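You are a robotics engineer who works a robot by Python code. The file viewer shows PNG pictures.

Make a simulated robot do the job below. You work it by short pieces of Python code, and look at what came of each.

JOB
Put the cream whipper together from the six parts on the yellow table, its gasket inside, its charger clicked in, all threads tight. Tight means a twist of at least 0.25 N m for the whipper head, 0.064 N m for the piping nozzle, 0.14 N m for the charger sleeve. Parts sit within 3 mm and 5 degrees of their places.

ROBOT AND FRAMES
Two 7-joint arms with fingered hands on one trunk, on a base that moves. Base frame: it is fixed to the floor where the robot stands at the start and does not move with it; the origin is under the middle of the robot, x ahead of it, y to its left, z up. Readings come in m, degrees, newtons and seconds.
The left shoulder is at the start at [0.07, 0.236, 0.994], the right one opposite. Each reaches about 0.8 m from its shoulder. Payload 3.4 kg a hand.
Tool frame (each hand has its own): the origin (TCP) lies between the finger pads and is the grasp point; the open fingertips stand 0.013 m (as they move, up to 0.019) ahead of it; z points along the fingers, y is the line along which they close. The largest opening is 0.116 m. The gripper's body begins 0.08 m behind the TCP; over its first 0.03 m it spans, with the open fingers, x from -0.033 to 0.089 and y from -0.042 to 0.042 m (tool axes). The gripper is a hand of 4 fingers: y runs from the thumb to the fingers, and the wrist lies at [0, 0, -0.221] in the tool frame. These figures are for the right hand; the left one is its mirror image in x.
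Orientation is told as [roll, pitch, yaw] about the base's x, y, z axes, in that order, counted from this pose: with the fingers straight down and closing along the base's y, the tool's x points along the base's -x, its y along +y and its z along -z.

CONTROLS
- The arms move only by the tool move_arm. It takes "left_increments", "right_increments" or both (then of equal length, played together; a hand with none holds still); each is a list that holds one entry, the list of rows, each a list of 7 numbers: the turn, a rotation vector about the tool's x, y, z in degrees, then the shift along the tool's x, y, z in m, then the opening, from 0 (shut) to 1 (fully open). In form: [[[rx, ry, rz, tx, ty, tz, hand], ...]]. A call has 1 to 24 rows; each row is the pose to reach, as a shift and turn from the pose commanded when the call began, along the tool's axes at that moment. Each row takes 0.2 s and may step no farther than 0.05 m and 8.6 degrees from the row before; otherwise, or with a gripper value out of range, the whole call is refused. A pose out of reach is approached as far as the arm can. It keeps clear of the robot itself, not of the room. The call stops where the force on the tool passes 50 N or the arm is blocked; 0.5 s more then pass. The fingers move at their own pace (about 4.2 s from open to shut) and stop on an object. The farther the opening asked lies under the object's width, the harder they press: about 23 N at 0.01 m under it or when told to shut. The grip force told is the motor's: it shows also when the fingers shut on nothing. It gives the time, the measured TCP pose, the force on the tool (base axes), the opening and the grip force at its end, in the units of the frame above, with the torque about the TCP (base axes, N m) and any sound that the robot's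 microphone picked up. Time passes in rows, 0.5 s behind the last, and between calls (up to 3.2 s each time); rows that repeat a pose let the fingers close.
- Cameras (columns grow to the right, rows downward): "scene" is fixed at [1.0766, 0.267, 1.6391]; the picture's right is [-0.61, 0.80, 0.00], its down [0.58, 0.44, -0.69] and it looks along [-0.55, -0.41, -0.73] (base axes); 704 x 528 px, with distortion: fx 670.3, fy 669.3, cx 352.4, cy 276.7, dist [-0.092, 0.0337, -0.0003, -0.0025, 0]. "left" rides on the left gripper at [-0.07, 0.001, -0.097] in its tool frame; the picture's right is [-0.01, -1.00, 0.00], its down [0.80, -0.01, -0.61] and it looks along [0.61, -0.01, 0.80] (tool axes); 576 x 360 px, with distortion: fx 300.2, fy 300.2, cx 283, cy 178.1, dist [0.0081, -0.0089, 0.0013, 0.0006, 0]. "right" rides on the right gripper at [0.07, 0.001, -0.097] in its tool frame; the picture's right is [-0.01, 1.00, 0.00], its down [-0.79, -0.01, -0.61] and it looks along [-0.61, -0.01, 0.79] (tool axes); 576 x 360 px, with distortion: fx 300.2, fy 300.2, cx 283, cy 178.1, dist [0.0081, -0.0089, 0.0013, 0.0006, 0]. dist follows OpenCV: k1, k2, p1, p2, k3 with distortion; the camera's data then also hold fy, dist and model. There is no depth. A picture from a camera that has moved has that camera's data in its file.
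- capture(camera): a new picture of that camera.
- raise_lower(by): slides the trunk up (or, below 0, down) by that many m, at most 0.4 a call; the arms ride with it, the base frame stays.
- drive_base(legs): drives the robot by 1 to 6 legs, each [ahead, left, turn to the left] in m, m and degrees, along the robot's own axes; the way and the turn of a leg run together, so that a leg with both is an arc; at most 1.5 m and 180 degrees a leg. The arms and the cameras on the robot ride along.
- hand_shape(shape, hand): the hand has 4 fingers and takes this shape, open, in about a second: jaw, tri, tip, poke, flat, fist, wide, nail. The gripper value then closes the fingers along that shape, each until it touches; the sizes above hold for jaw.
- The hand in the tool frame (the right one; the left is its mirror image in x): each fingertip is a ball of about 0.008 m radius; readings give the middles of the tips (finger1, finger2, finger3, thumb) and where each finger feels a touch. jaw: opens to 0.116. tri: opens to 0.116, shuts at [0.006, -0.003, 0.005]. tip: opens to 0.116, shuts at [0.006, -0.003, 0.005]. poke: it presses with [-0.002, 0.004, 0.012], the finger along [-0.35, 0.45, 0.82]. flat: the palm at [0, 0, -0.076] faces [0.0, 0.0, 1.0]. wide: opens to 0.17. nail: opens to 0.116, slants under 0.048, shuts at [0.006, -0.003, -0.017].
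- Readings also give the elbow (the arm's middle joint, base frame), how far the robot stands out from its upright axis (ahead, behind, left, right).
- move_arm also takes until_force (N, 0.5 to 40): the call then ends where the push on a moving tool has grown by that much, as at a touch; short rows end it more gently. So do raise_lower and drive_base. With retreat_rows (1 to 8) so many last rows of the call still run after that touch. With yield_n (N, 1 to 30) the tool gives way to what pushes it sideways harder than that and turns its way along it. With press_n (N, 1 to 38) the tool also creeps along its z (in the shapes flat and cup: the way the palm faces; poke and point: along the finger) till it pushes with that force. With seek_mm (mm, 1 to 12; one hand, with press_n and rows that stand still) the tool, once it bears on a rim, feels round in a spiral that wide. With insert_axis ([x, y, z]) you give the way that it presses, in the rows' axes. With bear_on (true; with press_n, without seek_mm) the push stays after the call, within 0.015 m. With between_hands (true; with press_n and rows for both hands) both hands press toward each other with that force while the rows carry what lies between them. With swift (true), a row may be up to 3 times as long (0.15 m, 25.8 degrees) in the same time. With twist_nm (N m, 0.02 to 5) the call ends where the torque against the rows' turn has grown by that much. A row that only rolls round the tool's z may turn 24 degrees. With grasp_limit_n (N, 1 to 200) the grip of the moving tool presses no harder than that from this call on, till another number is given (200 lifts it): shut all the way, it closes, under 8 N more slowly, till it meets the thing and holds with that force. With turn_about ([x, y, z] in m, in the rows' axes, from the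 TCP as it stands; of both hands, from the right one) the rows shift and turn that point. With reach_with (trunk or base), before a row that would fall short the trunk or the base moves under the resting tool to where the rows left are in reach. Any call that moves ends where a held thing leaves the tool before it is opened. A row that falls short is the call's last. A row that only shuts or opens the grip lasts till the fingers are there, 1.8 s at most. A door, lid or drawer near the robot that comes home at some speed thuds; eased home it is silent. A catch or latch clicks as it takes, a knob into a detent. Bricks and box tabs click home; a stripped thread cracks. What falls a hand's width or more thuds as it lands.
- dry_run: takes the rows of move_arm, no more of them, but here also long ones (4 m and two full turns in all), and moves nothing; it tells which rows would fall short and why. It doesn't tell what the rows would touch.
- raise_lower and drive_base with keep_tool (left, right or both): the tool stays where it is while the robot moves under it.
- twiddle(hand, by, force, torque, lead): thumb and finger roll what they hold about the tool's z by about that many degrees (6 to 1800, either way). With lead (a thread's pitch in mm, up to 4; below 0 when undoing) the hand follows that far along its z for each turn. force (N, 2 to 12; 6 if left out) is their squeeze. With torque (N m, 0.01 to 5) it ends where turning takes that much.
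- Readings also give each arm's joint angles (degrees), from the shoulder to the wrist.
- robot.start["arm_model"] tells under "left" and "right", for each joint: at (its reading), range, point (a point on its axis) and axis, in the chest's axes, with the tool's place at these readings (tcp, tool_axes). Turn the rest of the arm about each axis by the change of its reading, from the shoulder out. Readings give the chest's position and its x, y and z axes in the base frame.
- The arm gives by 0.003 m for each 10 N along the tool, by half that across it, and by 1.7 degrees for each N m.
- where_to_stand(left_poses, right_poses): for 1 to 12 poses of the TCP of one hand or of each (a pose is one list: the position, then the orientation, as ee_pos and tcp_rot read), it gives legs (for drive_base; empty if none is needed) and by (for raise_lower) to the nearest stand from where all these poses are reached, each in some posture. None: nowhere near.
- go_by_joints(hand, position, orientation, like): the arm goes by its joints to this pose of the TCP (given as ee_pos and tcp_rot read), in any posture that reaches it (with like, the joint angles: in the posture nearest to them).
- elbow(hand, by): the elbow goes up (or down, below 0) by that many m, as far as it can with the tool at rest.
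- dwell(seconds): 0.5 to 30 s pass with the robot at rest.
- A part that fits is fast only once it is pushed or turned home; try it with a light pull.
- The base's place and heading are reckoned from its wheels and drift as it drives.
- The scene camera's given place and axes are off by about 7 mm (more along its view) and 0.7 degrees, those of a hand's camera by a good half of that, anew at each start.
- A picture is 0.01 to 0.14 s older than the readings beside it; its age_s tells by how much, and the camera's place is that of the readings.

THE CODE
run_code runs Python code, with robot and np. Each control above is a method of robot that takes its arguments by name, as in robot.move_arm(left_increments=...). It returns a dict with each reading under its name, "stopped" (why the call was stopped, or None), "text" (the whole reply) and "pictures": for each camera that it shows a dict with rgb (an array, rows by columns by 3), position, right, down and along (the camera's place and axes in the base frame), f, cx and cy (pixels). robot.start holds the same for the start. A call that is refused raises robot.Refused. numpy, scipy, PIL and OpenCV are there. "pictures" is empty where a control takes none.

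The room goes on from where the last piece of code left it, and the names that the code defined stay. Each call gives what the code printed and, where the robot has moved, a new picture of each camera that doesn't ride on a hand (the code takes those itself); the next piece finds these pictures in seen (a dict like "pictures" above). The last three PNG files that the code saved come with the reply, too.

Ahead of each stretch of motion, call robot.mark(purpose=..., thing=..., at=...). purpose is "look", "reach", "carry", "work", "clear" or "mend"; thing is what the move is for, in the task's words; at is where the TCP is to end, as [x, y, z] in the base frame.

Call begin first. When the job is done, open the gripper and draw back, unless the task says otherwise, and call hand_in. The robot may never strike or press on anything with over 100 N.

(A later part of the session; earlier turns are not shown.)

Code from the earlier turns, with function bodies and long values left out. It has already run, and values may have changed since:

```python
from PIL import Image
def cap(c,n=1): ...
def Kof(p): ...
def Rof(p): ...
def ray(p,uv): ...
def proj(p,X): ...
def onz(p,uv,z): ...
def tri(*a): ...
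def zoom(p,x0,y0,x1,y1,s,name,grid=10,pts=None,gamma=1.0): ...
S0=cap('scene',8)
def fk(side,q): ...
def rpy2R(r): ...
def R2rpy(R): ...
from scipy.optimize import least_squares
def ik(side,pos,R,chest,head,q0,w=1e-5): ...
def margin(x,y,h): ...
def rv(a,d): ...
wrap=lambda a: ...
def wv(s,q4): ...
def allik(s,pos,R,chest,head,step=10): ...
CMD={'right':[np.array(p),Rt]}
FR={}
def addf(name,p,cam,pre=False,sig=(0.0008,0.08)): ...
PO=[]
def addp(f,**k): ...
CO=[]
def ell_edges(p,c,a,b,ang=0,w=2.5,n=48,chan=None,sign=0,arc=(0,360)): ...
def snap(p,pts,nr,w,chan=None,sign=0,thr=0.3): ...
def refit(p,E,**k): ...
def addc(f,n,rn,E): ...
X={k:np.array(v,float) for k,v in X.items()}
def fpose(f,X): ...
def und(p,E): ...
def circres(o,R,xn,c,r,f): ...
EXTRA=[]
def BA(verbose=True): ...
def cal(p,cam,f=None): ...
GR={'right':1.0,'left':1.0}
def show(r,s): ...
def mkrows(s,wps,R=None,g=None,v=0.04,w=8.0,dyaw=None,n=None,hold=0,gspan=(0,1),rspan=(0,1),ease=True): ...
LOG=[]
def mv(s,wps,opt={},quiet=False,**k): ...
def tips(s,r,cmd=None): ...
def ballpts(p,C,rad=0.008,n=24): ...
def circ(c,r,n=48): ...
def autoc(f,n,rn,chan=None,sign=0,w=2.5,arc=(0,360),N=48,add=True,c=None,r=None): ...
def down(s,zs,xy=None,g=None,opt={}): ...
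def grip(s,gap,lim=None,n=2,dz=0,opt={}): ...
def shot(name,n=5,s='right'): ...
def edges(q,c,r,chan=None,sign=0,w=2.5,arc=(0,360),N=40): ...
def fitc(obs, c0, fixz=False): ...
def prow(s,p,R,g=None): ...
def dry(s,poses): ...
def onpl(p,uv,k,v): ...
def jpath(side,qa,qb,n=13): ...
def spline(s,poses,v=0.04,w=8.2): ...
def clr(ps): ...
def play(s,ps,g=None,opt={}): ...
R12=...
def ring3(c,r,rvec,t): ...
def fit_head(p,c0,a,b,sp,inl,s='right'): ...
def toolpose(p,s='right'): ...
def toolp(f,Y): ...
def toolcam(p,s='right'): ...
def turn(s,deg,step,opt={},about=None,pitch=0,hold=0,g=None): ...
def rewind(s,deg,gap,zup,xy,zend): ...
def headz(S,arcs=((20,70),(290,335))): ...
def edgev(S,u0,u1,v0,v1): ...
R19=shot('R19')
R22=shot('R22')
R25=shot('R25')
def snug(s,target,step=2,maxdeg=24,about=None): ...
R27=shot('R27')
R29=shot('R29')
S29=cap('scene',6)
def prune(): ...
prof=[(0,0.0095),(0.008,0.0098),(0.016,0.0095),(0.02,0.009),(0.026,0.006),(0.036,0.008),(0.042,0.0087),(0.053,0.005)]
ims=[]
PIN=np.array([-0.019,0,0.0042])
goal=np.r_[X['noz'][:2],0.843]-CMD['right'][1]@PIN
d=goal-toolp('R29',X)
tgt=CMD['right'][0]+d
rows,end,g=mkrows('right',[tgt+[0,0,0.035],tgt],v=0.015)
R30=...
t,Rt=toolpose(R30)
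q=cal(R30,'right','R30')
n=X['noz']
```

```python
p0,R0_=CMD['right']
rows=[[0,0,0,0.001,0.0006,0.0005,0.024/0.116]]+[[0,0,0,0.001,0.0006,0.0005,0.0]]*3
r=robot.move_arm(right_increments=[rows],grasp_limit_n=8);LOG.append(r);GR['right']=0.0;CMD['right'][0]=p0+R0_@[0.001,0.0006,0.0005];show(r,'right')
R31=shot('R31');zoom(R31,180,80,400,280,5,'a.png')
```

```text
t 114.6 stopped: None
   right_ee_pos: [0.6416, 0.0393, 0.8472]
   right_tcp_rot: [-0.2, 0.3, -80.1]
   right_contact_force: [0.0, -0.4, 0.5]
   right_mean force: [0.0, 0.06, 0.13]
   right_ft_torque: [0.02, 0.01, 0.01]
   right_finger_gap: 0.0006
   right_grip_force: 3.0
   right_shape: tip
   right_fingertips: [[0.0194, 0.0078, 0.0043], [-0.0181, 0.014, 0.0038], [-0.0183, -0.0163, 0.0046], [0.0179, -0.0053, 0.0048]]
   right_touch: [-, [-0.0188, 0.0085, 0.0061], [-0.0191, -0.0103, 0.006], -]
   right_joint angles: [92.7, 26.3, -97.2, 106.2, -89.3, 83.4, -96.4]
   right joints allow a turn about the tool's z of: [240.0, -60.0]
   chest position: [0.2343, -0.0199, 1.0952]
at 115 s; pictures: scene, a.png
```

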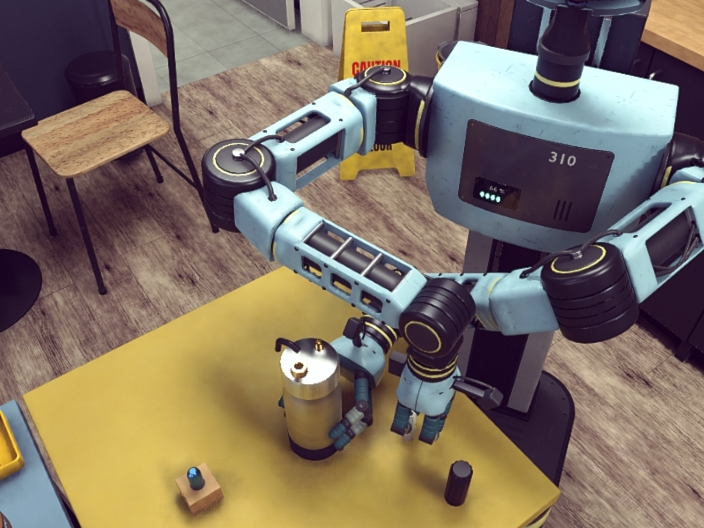

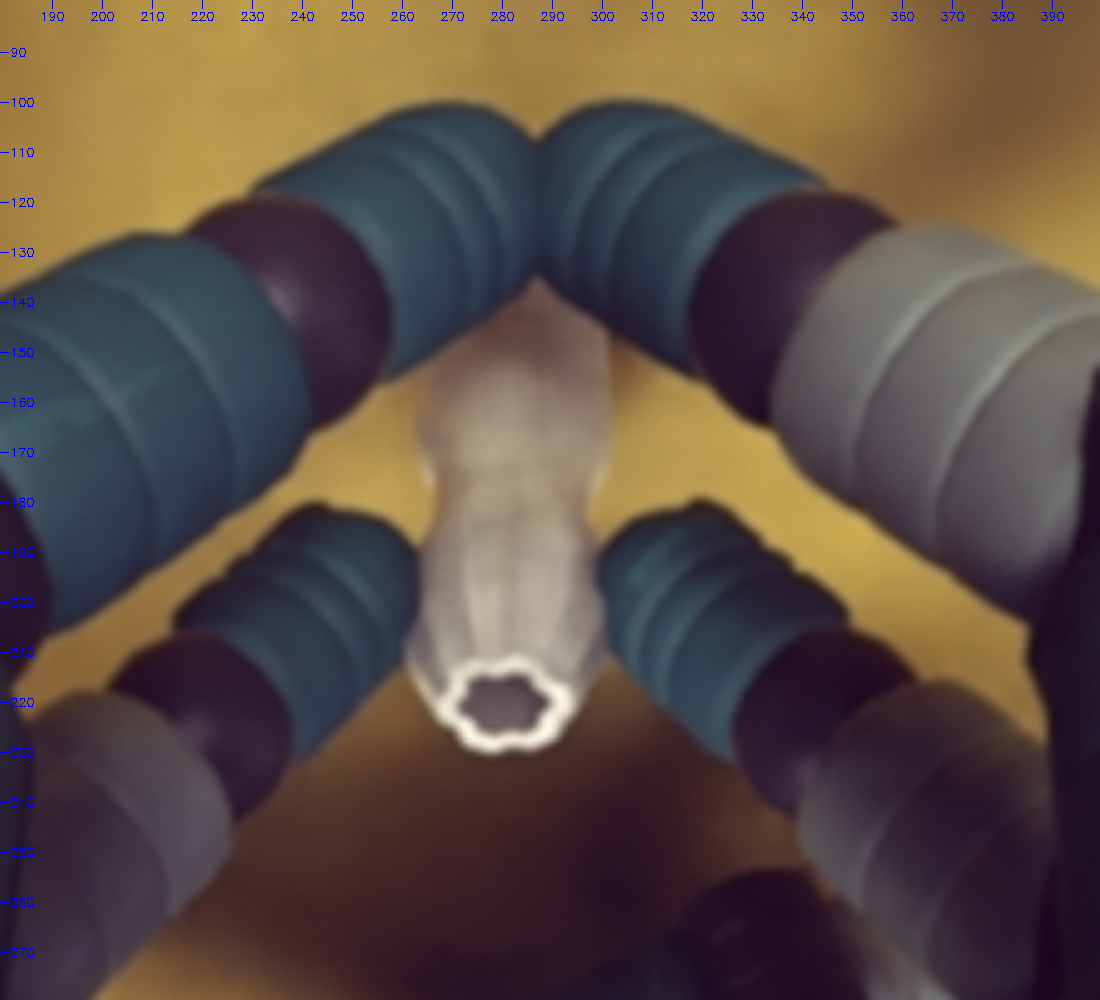

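```python
r=grip('right',0.008,lim=12,n=2)
R32=shot('R32');zoom(R32,180,80,400,280,5,'a.png')
```

```text
t 116.0 stopped: None
   right_ee_pos: [0.6419, 0.0394, 0.8475]
   right_tcp_rot: [-0.2, 0.3, -80.1]
   right_contact_force: [0.4, -0.1, 2.8]
   right_mean force: [-0.23, 0.06, 1.55]
   right_ft_torque: [-0.01, -0.03, 0.0]
   right_finger_gap: 0.0075
   right_grip_force: 0.0
   right_shape: tip
   right_fingertips: [[0.019, 0.0119, 0.0047], [-0.0187, 0.0158, 0.0062], [-0.0186, -0.0152, 0.0049], [0.0177, -0.0116, 0.0053]]
   right_touch: [-, [-0.0196, 0.009, 0.0075], [-0.0192, -0.009, 0.0074], -]
   right_joint angles: [92.8, 26.3, -97.1, 106.2, -89.3, 83.5, -96.4]
   right joints allow a turn about the tool's z of: [240.0, -60.0]
   chest position: [0.2341, -0.0199, 1.0952]
at 116 s; pictures: scene, a.png
```

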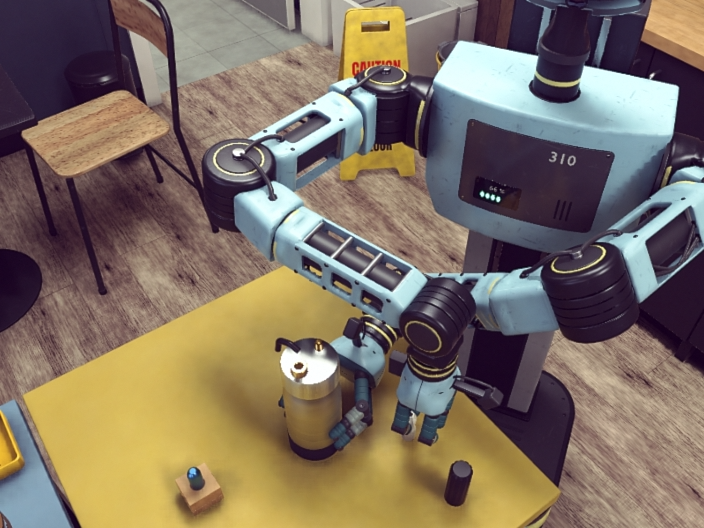

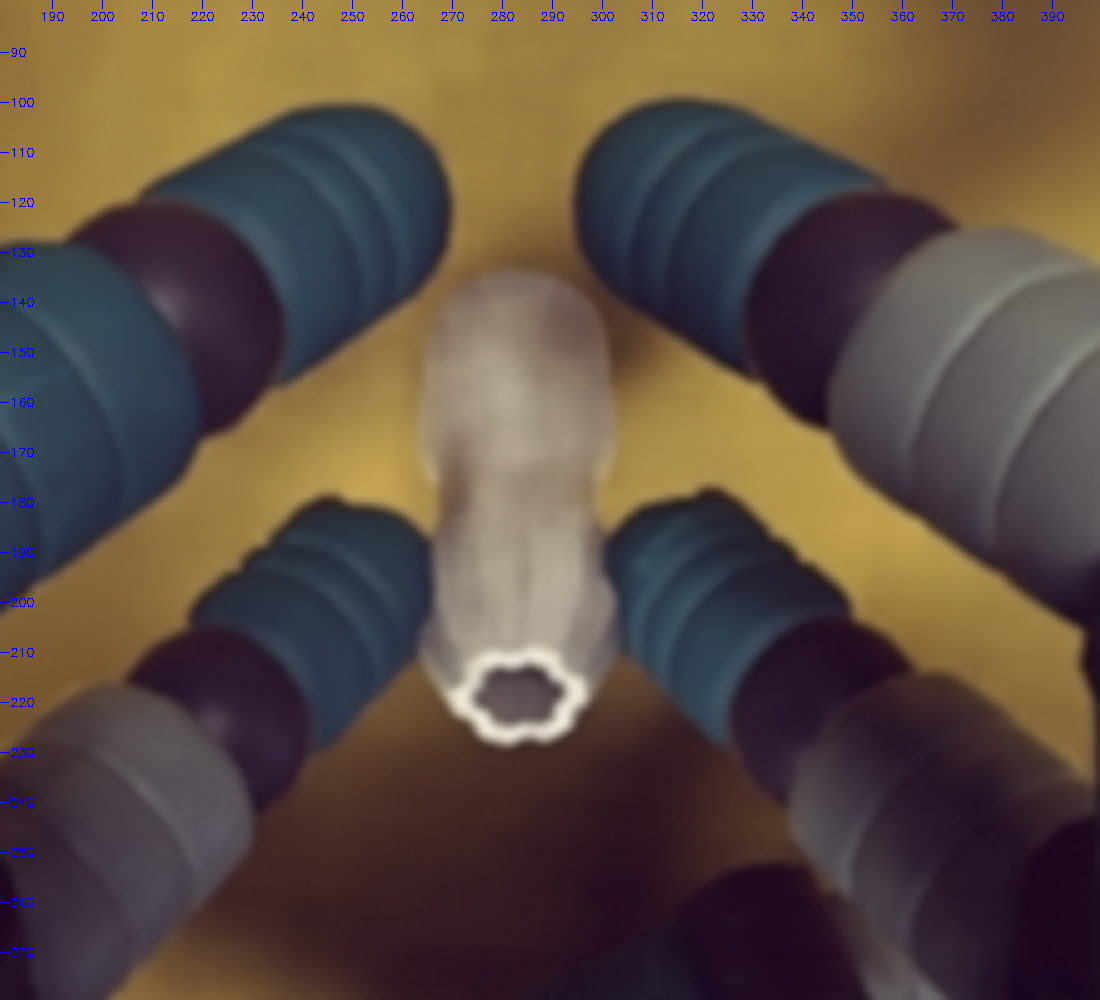

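```python
p0,R0_=CMD['right'];robot.mark(purpose="reach",thing="piping nozzle",at=(p0+[0,0,-0.009]).tolist())
d=np.array([-0.0004,0,0.009]);go=0.025/0.116;gc=0.004/0.116
rows=[[0,0,0,0,0,0,go],[0,0,0,*(d/2),go],[0,0,0,*d,go],[0,0,0,*d,go],[0,0,0,*d,gc],[0,0,0,*d,gc]]
r=robot.move_arm(right_increments=[np.array(rows).tolist()]);LOG.append(r);GR['right']=gc;CMD['right'][0]=p0+R0_@d;show(r,'right')
R33=shot('R33');zoom(R33,180,80,400,280,5,'a.png')
```

```text
t 119.1 stopped: None
   right_ee_pos: [0.6416, 0.0388, 0.8377]
   right_tcp_rot: [-0.2, 0.3, -80.1]
   right_contact_force: [-0.3, 0.4, 0.6]
   right_mean force: [0.19, 0.08, 0.02]
   right_ft_torque: [-0.01, -0.01, 0.01]
   right_finger_gap: 0.0104
   right_grip_force: 7.4
   right_shape: tip
   right_fingertips: [[0.0184, 0.0078, 0.0036], [-0.0197, 0.0162, 0.0046], [-0.0187, -0.0139, 0.0051], [0.0184, -0.0079, 0.0031]]
   right_touch: [-, [-0.0187, 0.0093, 0.0043], [-0.0192, -0.007, 0.0036], -]
   right_joint angles: [91.9, 26.3, -97.9, 106.2, -90.4, 82.6, -96.4]
   right joints allow a turn about the tool's z of: [250.0, -70.0]
   chest position: [0.2359, -0.0197, 1.0939]
at 119 s; pictures: scene, a.png
```

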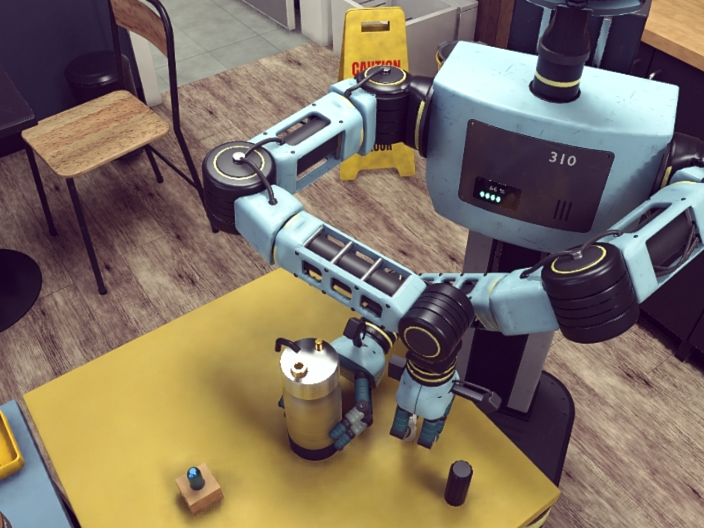

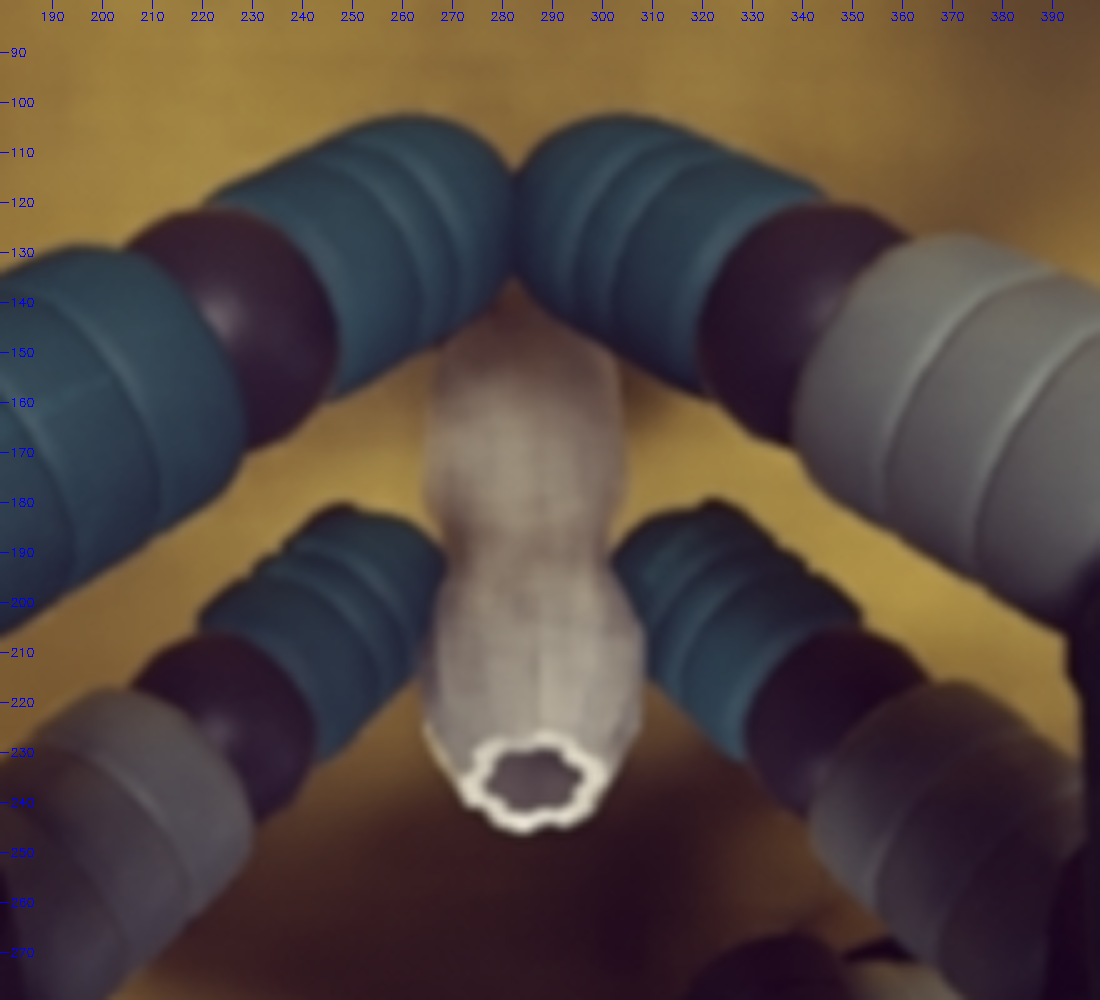

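```python
x,y,z=CMD['right'][0];off=toolpose(R33)[0]-CMD['right'][0];print(off,np.array(LOG[-1]['right_ee_pos'])-CMD['right'][0])
NB=np.array([-0.019,0.0003,0.0345]);Rn=rpy2R([0,0,318])
tgt=np.r_[X['sp2'][:2],1.0025+0.012]-Rn@NB-[0,0,0.002]
robot.mark(purpose="carry",thing="piping nozzle",at=(tgt-[0,0,0.018]).tolist())
r=mv('right',[[x,y,z+0.05],[x+0.003,y-0.005,1.0],[0.67,-0.02,1.058],tgt],R=Rn,v=0.022,rspan=(0.5,1))
R34=shot('R34');S34=cap('scene',6);zoom(R34,150,50,420,300,4,'a.png',gamma=0.8);zoom(S34,265,275,375,405,8,'b.png',gamma=0.8)
```

```text
[ 0.0005 -0.0007  0.002 ] [-0.0008 -0.0006  0.0017]
t 123.6 stopped: None
   right_ee_pos: [0.693, -0.0685, 1.0493]
   right_tcp_rot: [0.1, -0.2, -41.8]
   right_contact_force: [0.2, -0.4, 0.5]
   right_ft_torque: [-0.01, 0.0, -0.01]
   right_finger_gap: 0.0107
   right_grip_force: 3.2
   right_shape: tip
   right_fingertips: [[0.0194, 0.0058, 0.0017], [-0.0181, 0.0158, 0.0041], [-0.02, -0.0129, 0.0039], [0.0191, -0.0068, 0.0022]]
   right_touch: [-, [-0.0173, 0.0086, 0.0043], [-0.0188, -0.0073, 0.0038], -]
   right_joint angles: [112.6, 42.5, -85.7, 101.2, -69.6, 105.4, -152.4]
   right joints allow a turn about the tool's z of: [350.0, -20.0]
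   chest position: [0.2351, -0.0191, 1.0954]
   rows 18 meas-cmd mm [-0.5  0.6  2.3]
at 124 s; pictures: scene, a.png, b.png
```

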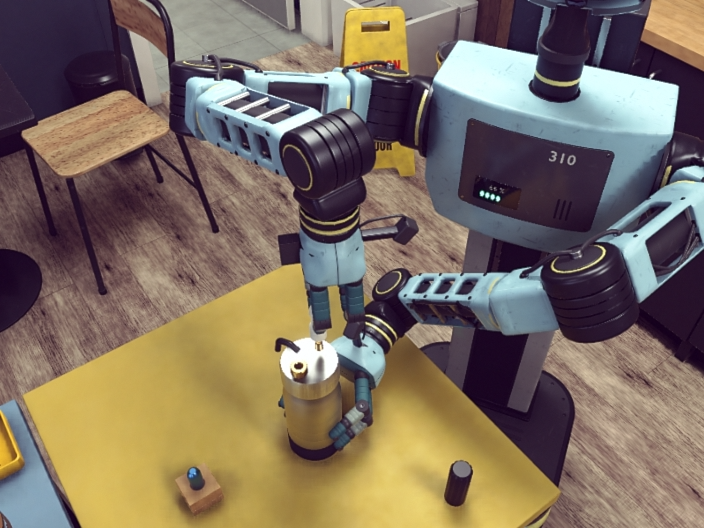

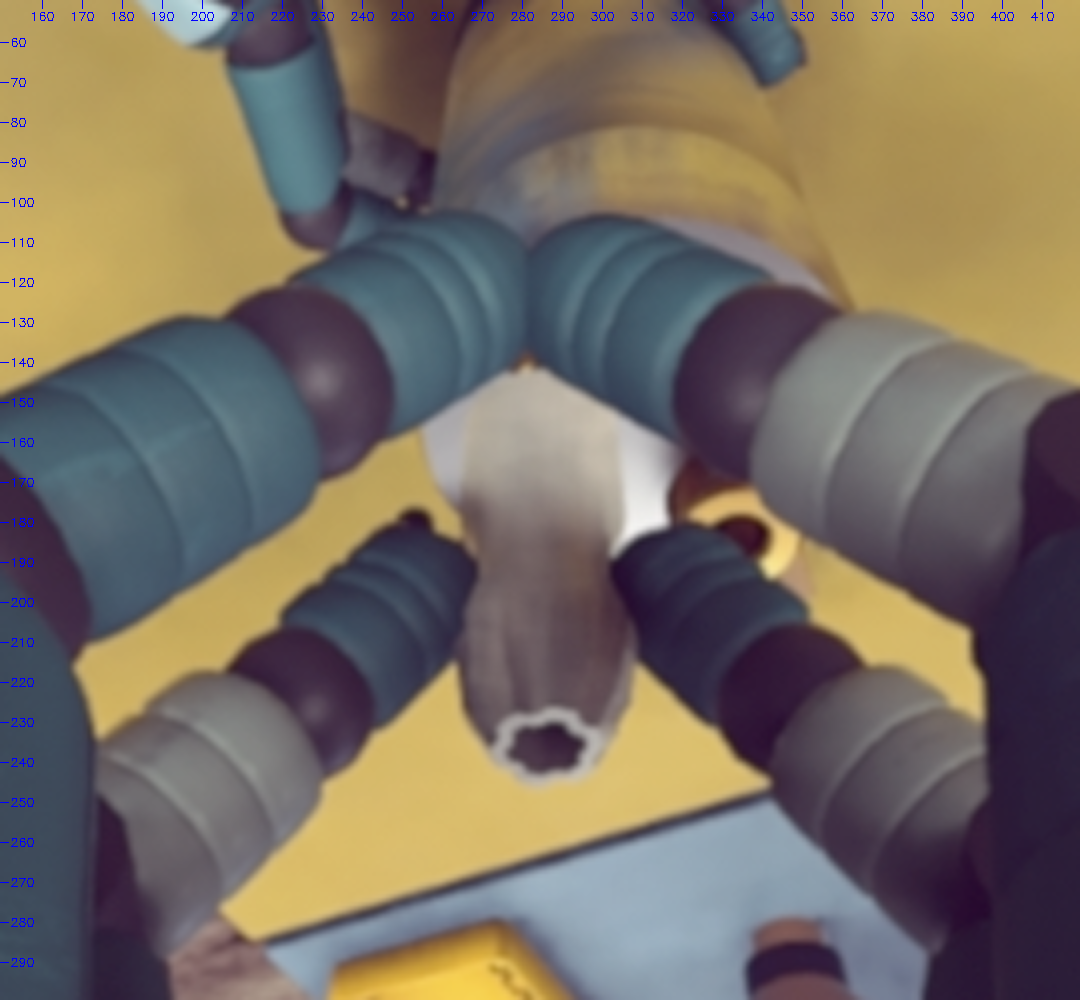

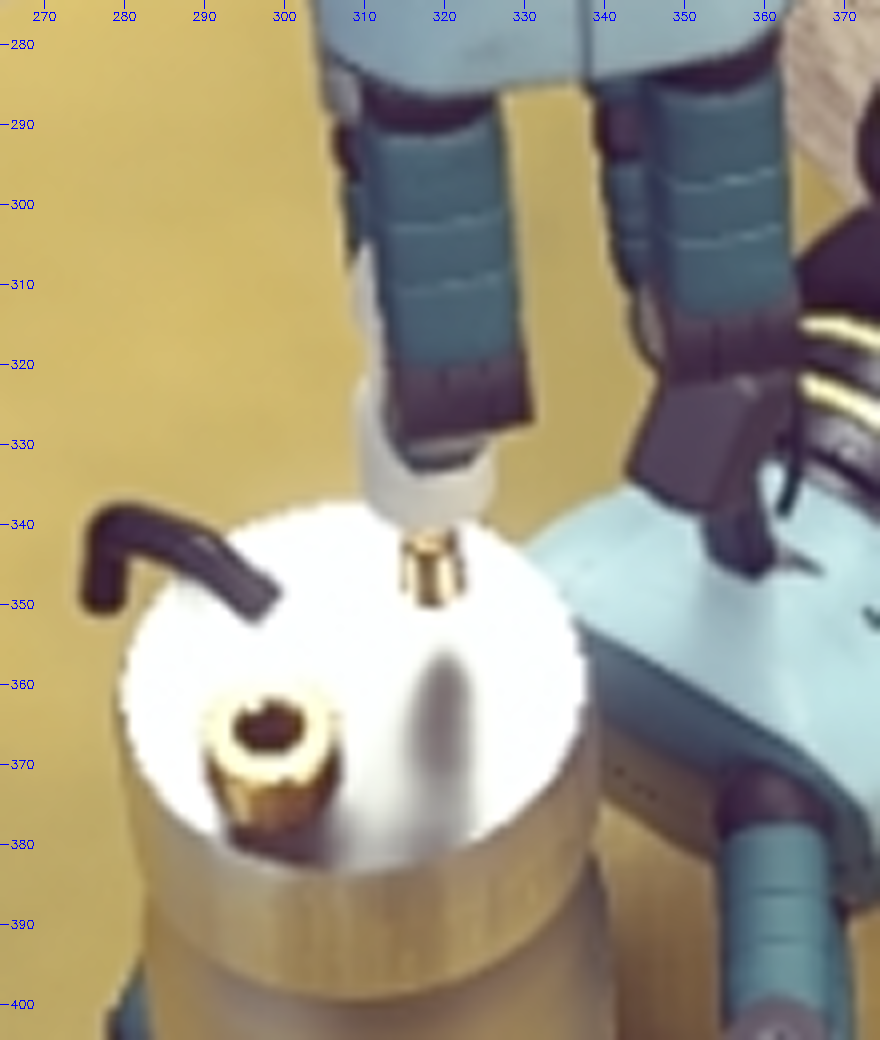

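```python
addp('R34',in2=(334.7,184.0))
autoc('R34','hd2','rh',[0,-1,1.],-1,w=3,arc=(90,125),N=14);autoc('R34','hd2','rh',[0,-1,1.],-1,w=3,arc=(235,255),N=10)
EXTRA.append(lambda Y,ps:np.array([np.linalg.norm(Y['sp2']-Y['in2'])-np.linalg.norm(Y['spig']-Y['inlet']),np.linalg.norm((Y['sp2']-Y['hd2'])[:2])-np.linalg.norm((Y['spig']-Y['head'])[:2]),(Y['sp2']-Y['hd2']-Y['spig']+Y['head'])[2],(Y['in2']-Y['hd2']-Y['inlet']+Y['head'])[2]])/0.0003)
BA(False);print({k:X[k] for k in('sp2','in2','hd2','f_R34')})
q=cal(R34,'right','R34');qs=cal(S34,'scene');sp=X['sp2']
def sides(p,v,uL,uR,w=3):
    E=snap(p,np.array([[uL,v],[uR,v]],float),np.array([[-1.,0],[1,0]]),w,thr=0);return E[:,0].round(2),E[:,0].mean().round(2)
for v in (160,168,176): print(v,sides(R34,v,265,304),sides(R33,v,265,304))
print('axis px',proj(q,[sp+[0,0,h] for h in (0,0.012,0.02,0.028,0.065)]))
for v in (332,334): print(sides(S34,v,309.5,326.3,2))
print('axis scene',proj(qs,[sp+[0,0,h] for h in (0,0.012,0.02)]))
P_=np.vstack([circ(sp+[0,0,0.0125],0.0098,30),circ(sp+[0,0,0.029],0.0098,30),circ(sp+[0,0,0.0655],0.005,20),circ(sp,0.0043,20)])
zoom(q,240,120,360,260,7,'a.png',pts=proj(q,P_),gamma=0.8);zoom(qs,295,295,345,355,16,'b.png',pts=proj(qs,P_))
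```

```text
{'sp2': array([ 0.7087, -0.0806,  1.0035]), 'in2': array([ 0.7499, -0.0771,  1.0024]), 'hd2': array([ 0.73  , -0.0787,  0.9907]), 'f_R34': array([ 0.0003, -0.0001,  0.    ,  0.0001, -0.0002, -0.0001])}
160 (array([266.5, 304.3]), np.float64(285.4)) (array([265.7, 303.7]), np.float64(284.7))
168 (array([265.4, 304.9]), np.float64(285.15)) (array([264.4, 304.9]), np.float64(284.65))
176 (array([262.1, 305.7]), np.float64(283.9)) (array([263.9, 305.3]), np.float64(284.6))
axis px [[285.2667 145.6989]
 [285.5051 157.7265]
 [285.6813 166.5971]
 [285.8736 176.2558]
 [287.0518 235.0051]]
(array([309.4]), np.float64(309.4))
(array([309.5, 326.4]), np.float64(317.95))
axis scene [[318.3599 341.002 ]
 [317.9342 334.7288]
 [317.6453 330.4676]]
at 124 s; pictures: a.png, b.png
```

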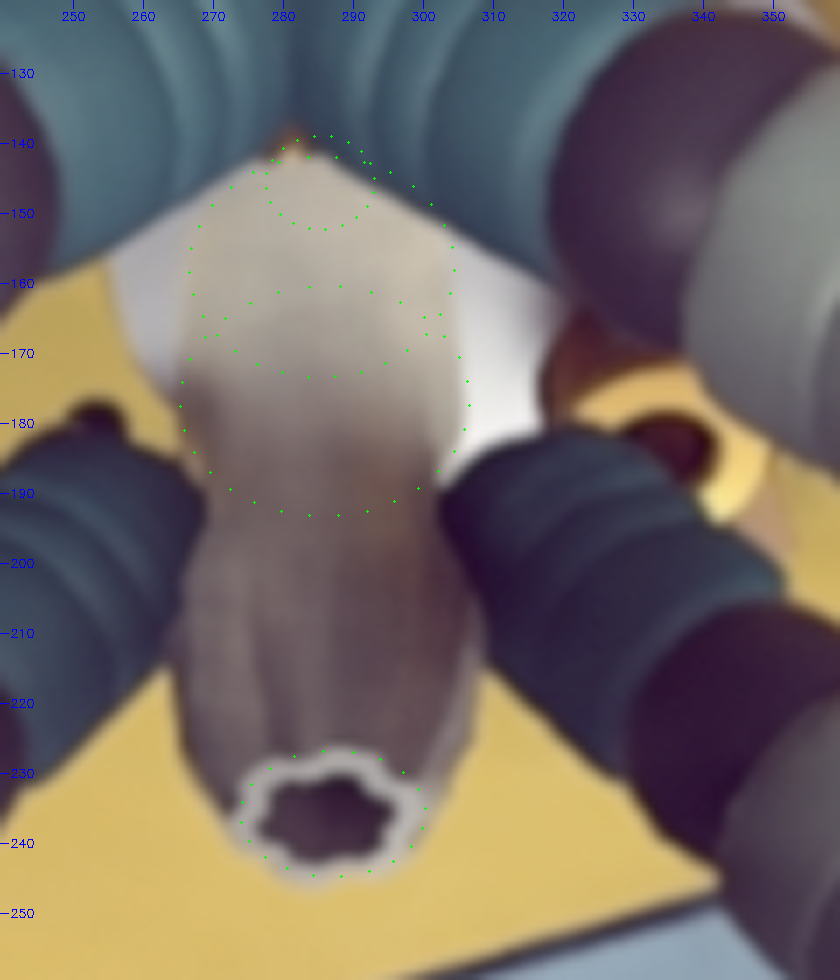

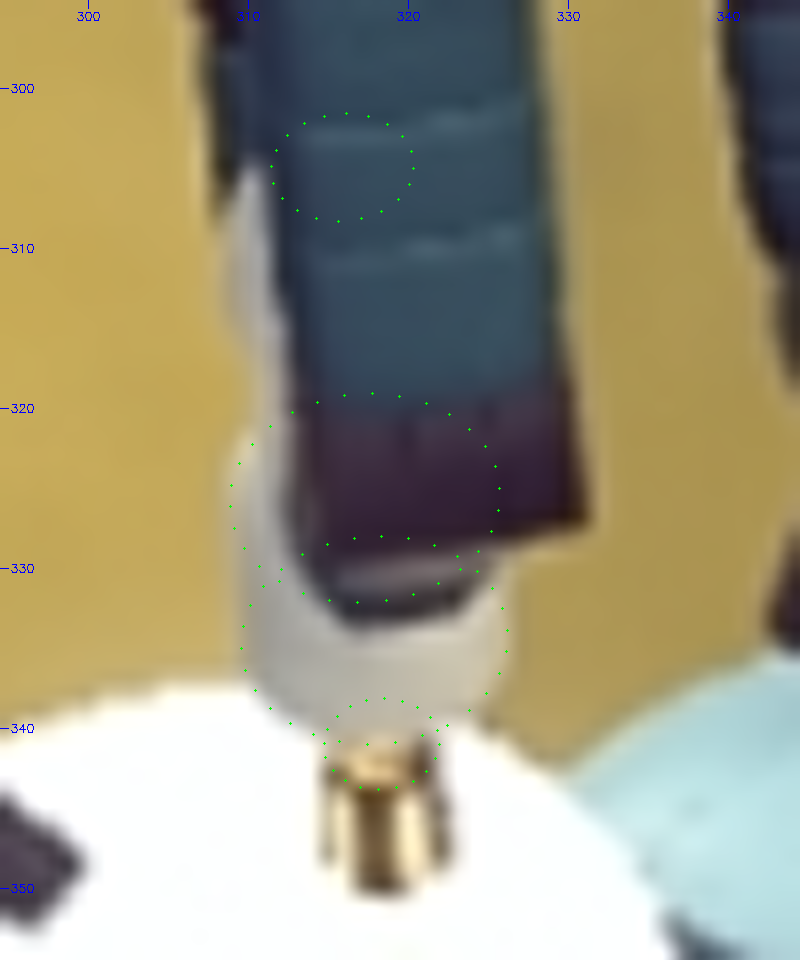

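```python
p0=CMD['right'][0].copy();z34=LOG[-1]['right_ee_pos'][2]
r=down('right',list(p0[2]-np.r_[0.003,0.006,0.009,0.011,0.011+0.0008*np.arange(1,20)]),xy=p0[:2]+[0.0001,0.0002],opt=dict(until_force=2.2))
R35=shot('R35');S35=cap('scene',6);dz=r['right_ee_pos'][2]-z34;print('dz',dz)
P2=P_+[0,0,dz];zoom(R35,240,120,360,260,7,'a.png',pts=proj(q,P_),gamma=0.8);zoom(S35,295,295,345,355,16,'b.png',pts=proj(qs,P2))
```

```text
t 128.1 stopped: stopped in row 19 (right hand): the force on the tool changed by as much as was asked; the commanded pose now lies on the row's line, as far along as the tool got
   right_ee_pos: [0.6944, -0.0681, 1.029]
   right_tcp_rot: [0.1, -0.2, -41.8]
   right_contact_force: [-0.9, 0.3, 1.1]
   right_ft_torque: [0.04, 0.0, 0.04]
   right_finger_gap: 0.0112
   right_grip_force: 2.9
   right_shape: tip
   right_fingertips: [[0.0191, 0.0099, 0.0035], [-0.0191, 0.0154, 0.0041], [-0.0189, -0.0138, 0.0035], [0.0191, -0.01, 0.0038]]
   right_touch: [-, [-0.0189, 0.0087, 0.004], [-0.019, -0.0063, 0.0042], -]
   right_joint angles: [110.4, 43.5, -86.5, 103.4, -71.5, 103.3, -152.0]
   right joints allow a turn about the tool's z of: [340.0, -20.0]
   chest position: [0.2351, -0.0192, 1.0954]
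   stopped in row 19 (right hand): the force on the tool changed by as much as was asked; the commanded pose now lies on the row's line, as far along as the tool got
dz -0.020299999999999985
at 129 s; pictures: scene, a.png, b.png
```

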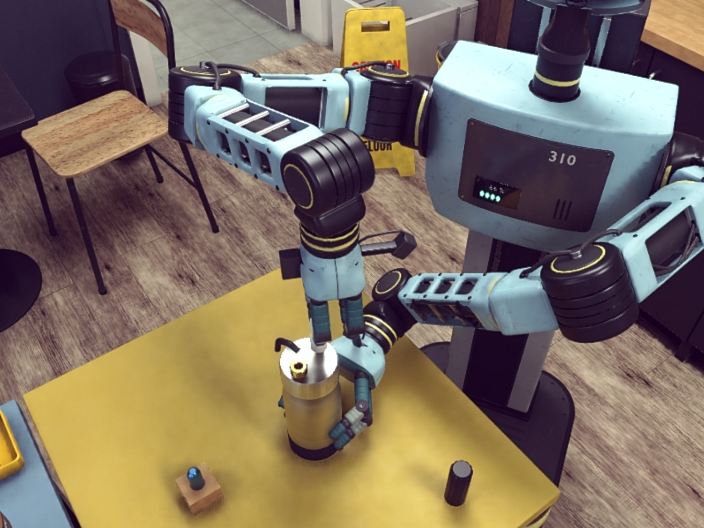

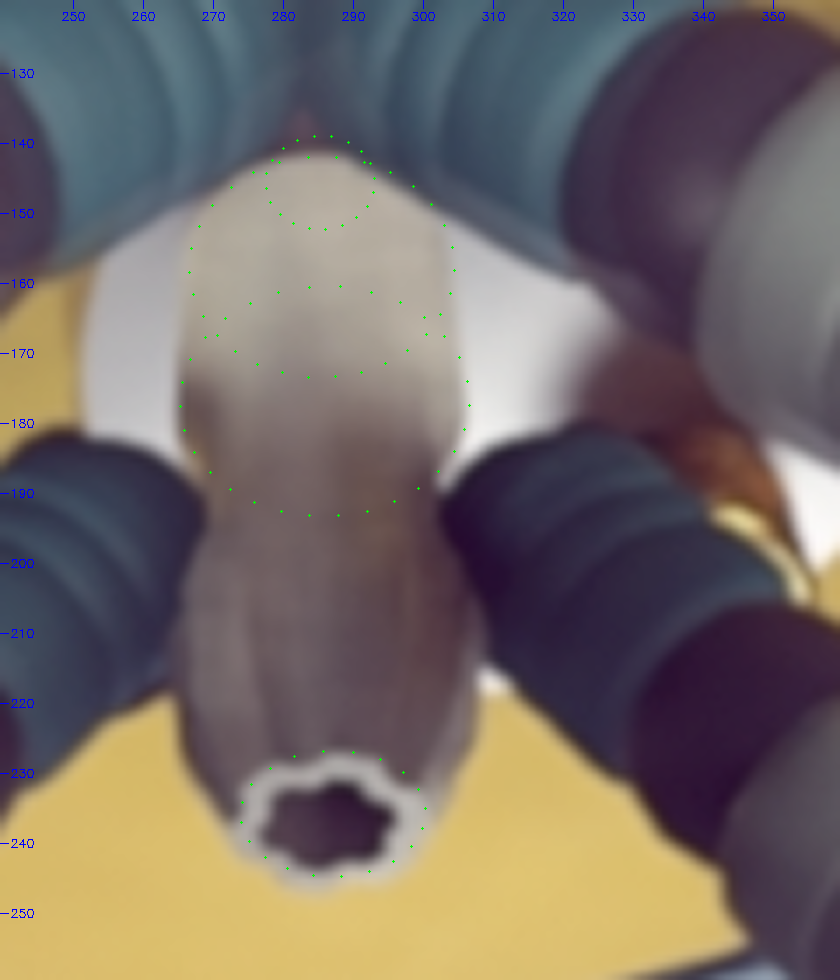

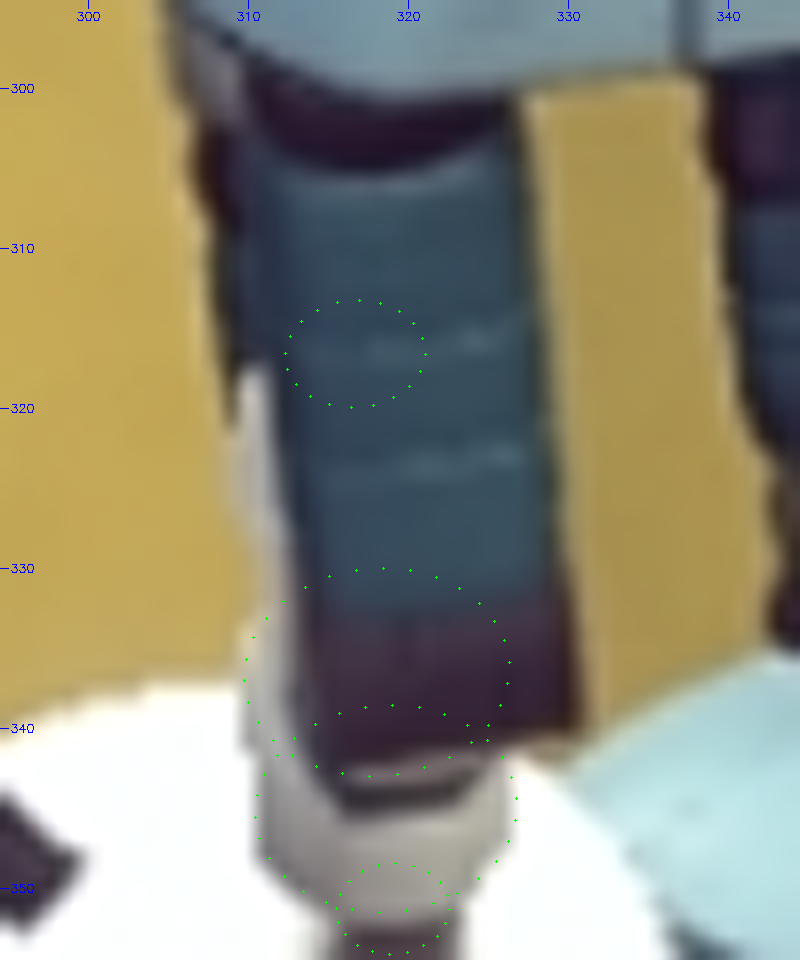

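```python
robot.mark(purpose="work",thing="piping nozzle",at=[0.722,-0.093,1.028])
AB=[-0.019,0.0008,0]
r=turn('right',168,8.4,about=AB,pitch=0.002,opt=dict(twist_nm=0.12))
R36=shot('R36',3);S36=cap('scene',3);zoom(R36,240,120,360,260,7,'a.png',pts=proj(q,P_),gamma=0.8);zoom(S36,285,295,355,375,12,'b.png',pts=proj(qs,P2))
```

```text
t 133.1 stopped: None
   right_ee_pos: [0.7259, -0.0894, 1.0279]
   right_tcp_rot: [-0.1, -0.1, 150.0]
   right_contact_force: [-0.9, 0.7, -0.4]
   right_ft_torque: [-0.01, 0.05, 0.0]
   right_finger_gap: 0.0112
   right_grip_force: 10.9
   right_shape: tip
   right_fingertips: [[0.0191, 0.0099, 0.0035], [-0.0191, 0.0154, 0.0041], [-0.0189, -0.0138, 0.0035], [0.0191, -0.01, 0.0038]]
   right_touch: [-, [-0.0185, 0.009, 0.0043], [-0.0178, -0.0066, 0.0041], -]
   right_joint angles: [121.9, 44.1, -102.8, 97.9, -66.5, 96.6, 6.4]
   right joints allow a turn about the tool's z of: [180.0, -180.0]
   chest position: [0.2352, -0.0193, 1.0953]
   turned 168 meas-cmd [ 0.8  0.4 -0.2] left F,T [0.3, -0.3, -0.2] [0.05, 0.05, 0.0]
at 135 s; pictures: scene, a.png, b.png
```

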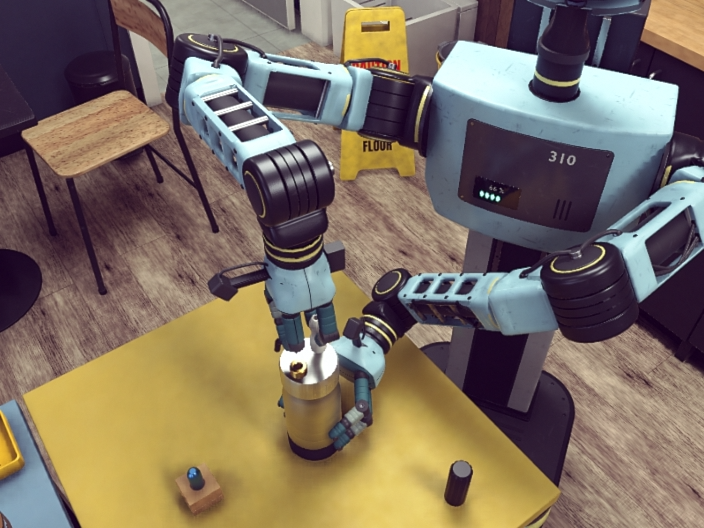

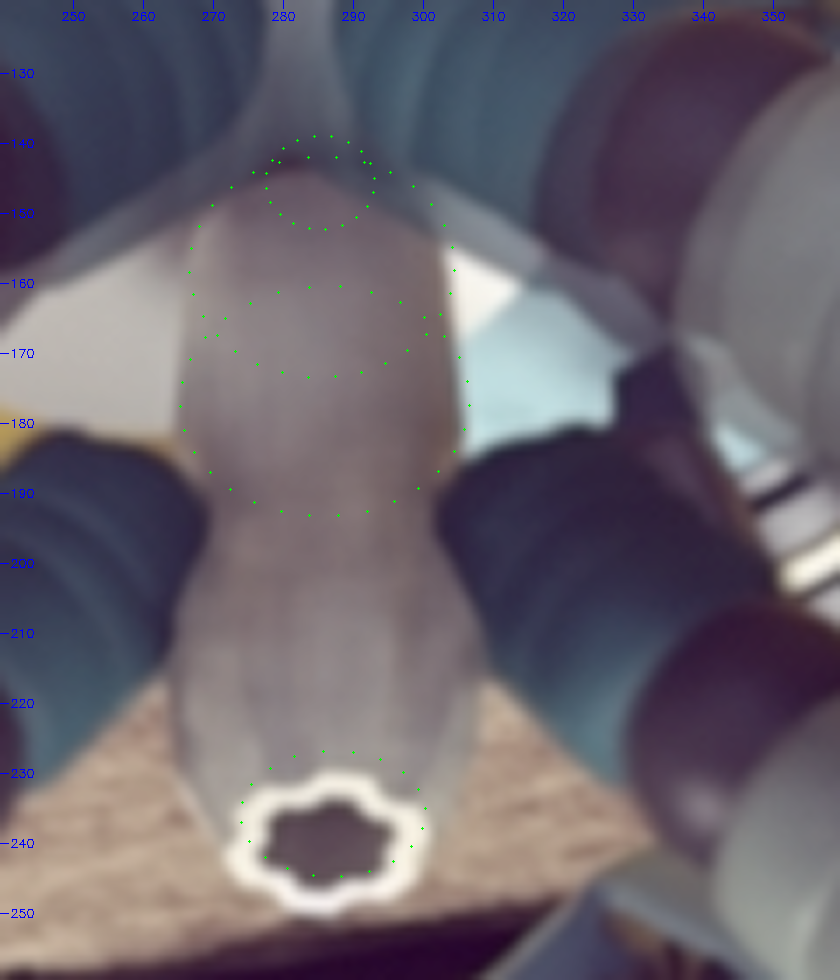

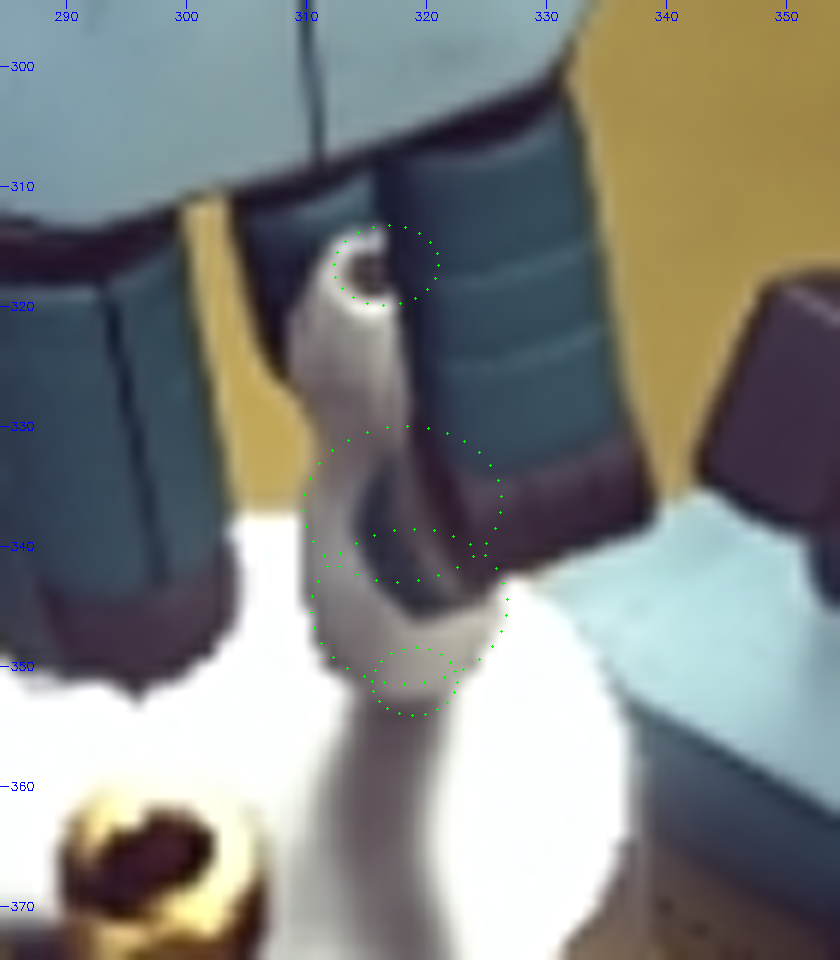

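```python
AB=[-0.0196,0.0008,0]
r=turn('right',170,8.5,about=AB,pitch=0.003,opt=dict(twist_nm=0.12))
R37=shot('R37',1);S37=cap('scene',1);zoom(R37,240,120,360,260,7,'a.png',pts=proj(q,P_),gamma=0.8);zoom(S37,285,295,355,375,12,'b.png',pts=proj(qs,P2))
```

```text
t 139.6 stopped: None
   right_ee_pos: [0.69, -0.0742, 1.0247]
   right_tcp_rot: [-0.1, 0.2, -20.1]
   right_contact_force: [-0.8, 0.6, 0.9]
   right_ft_torque: [0.02, 0.0, 0.03]
   right_finger_gap: 0.0111
   right_grip_force: 12.3
   right_shape: tip
   right_fingertips: [[0.0189, 0.0065, 0.0009], [-0.0188, 0.0151, 0.0035], [-0.0191, -0.0127, 0.004], [0.0183, -0.0064, 0.0022]]
   right_touch: [-, [-0.0198, 0.0091, 0.0038], [-0.0183, -0.0083, 0.0037], -]
   right_joint angles: [147.2, 34.7, -131.8, 104.9, -47.1, 79.7, 172.5]
   right joints allow a turn about the tool's z of: [10.0, -360.0]
   chest position: [0.235, -0.0192, 1.0958]
   turned 170 meas-cmd [ 0.9  0.5 -2. ] left F,T [-1.1, 0.8, 1.0] [0.01, 0.06, 0.02]
at 141 s; pictures: scene, a.png, b.png
```

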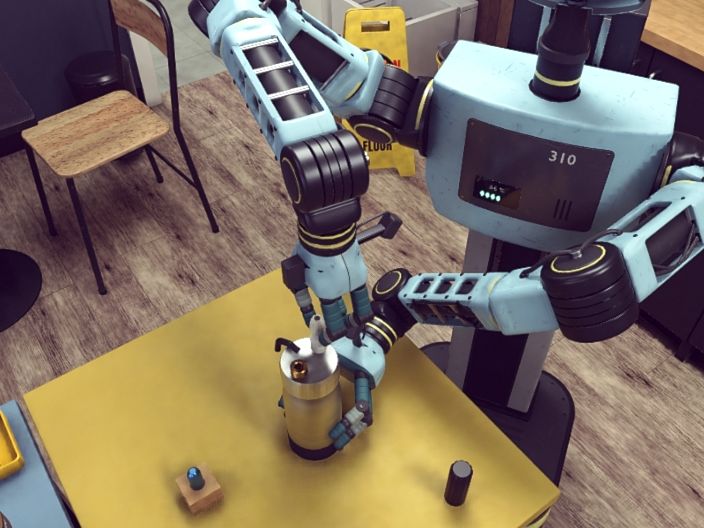

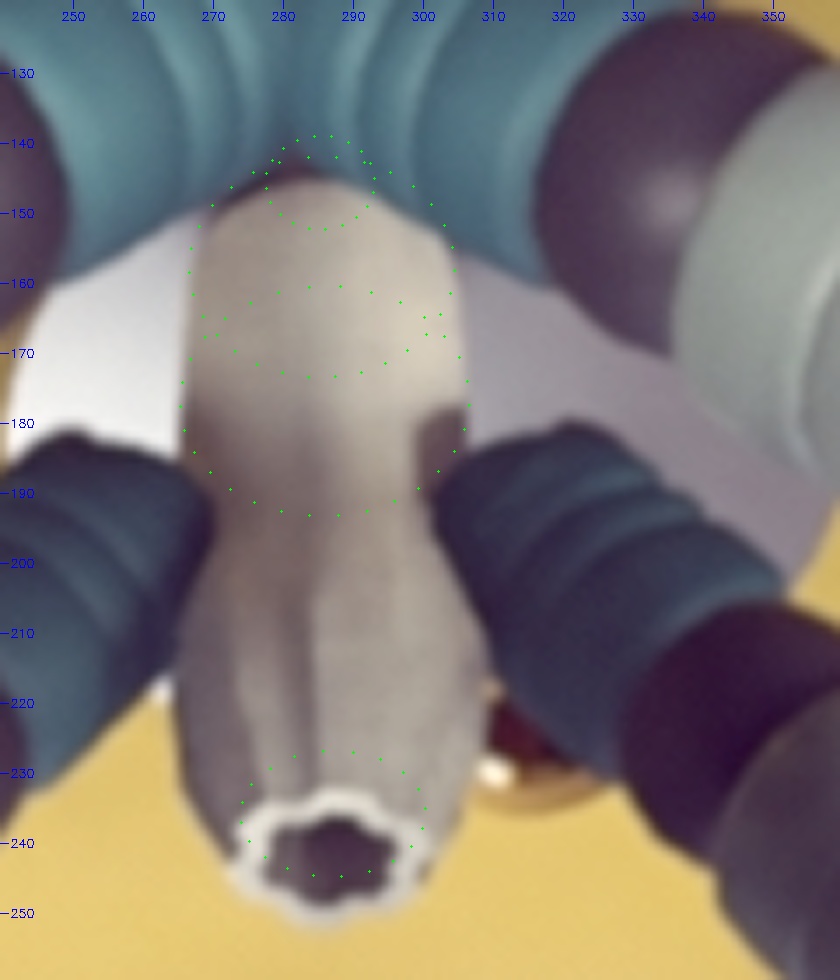

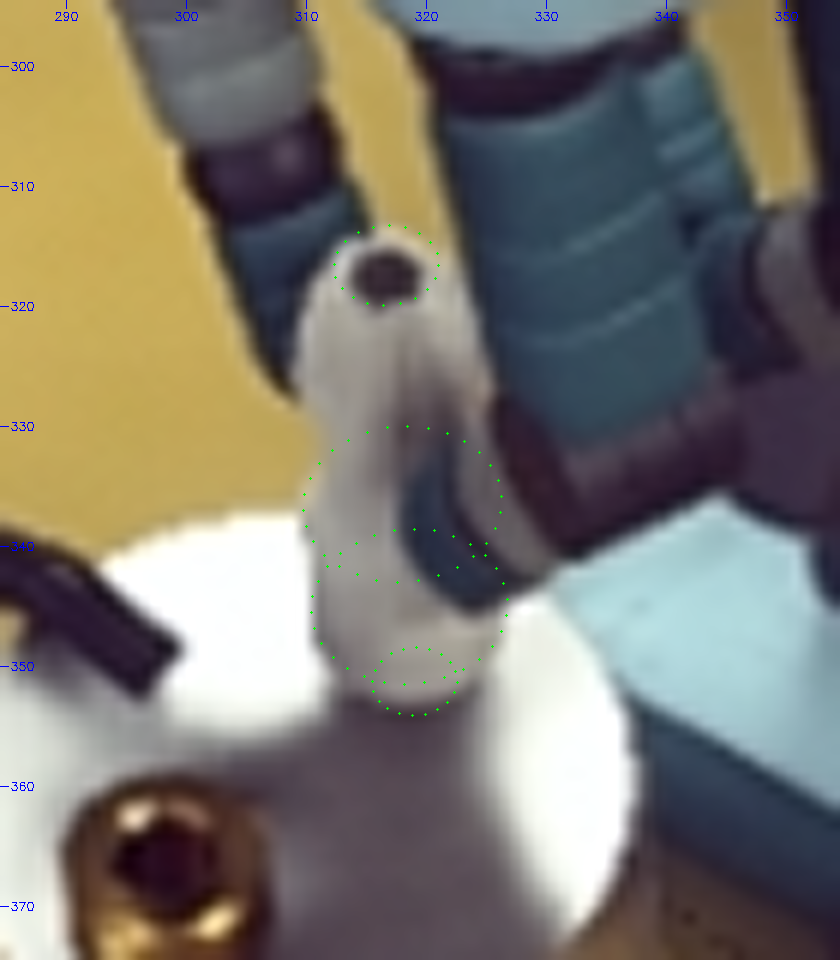

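```python
NAX=(CMD['right'][0]+CMD['right'][1]@AB)[:2];print(NAX,CMD['right'][0])
def rewind2(s,deg,gap,axis,zup,pin,zend):
    p0,R0_=CMD[s];g=gap/0.116;rows=[];sg=np.sign(deg);R1_=R0_@rv([0,0,1],deg)
    def add(a,p): rows.append([0,0,float(a),*((np.array(p)-p0)@R0_).tolist(),g])
    add(0,p0);top=np.r_[axis,zup];end=np.r_[axis,zend]-R1_@pin
    add(sg*2,p0+(top-p0)*.25);add(sg*7,p0+(top-p0)*.7);add(sg*15,top);n=int(np.ceil((abs(deg)-30)/23.5))
    for a in np.linspace(sg*15,deg-sg*15,n+1)[1:]: add(a,top)
    add(deg-sg*7,top+(end-top)*0.3);add(deg-sg*2,top+(end-top)*0.75);add(deg,end)
    r=robot.move_arm(**{s+'_increments':[rows]});LOG.append(r);GR[s]=g;CMD[s]=[end,R1_];show(r,s);return r
AB=[0.0188,0,0];zc=CMD['right'][0][2]
robot.mark(purpose="reach",thing="piping nozzle",at=[0.723,-0.093,1.025])
r=rewind2('right',-338,0.03,NAX,zc,AB,zc)
R38=shot('R38');S38=cap('scene',4);zoom(R38,190,40,380,220,6,'a.png',gamma=0.8);zoom(S38,265,285,355,375,11,'b.png',pts=proj(qs,P2))
print(robot.capture(camera='scene').keys())
```

```text
[ 0.7077 -0.0807] [ 0.6891 -0.0747  1.0267]
t 146.8 stopped: None
   right_ee_pos: [0.7227, -0.0925, 1.026]
   right_tcp_rot: [0.0, 0.2, -42.0]
   right_contact_force: [-0.1, 0.1, 0.3]
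   right_ft_torque: [-0.01, -0.01, -0.02]
   right_finger_gap: 0.0314
   right_grip_force: 0.2
   right_shape: tip
   right_fingertips: [[0.0191, 0.023, 0.005], [-0.0189, 0.0243, 0.0044], [-0.0187, -0.024, 0.0047], [0.0191, -0.023, 0.004]]
   right_joint angles: [113.2, 46.0, -91.8, 99.4, -71.6, 101.8, -159.2]
   right joints allow a turn about the tool's z of: [350.0, -10.0]
   chest position: [0.2353, -0.0194, 1.0955]
dict_keys(['stopped', 'text', 'taken', 'pictures'])
at 147 s; pictures: scene, a.png, b.png
```

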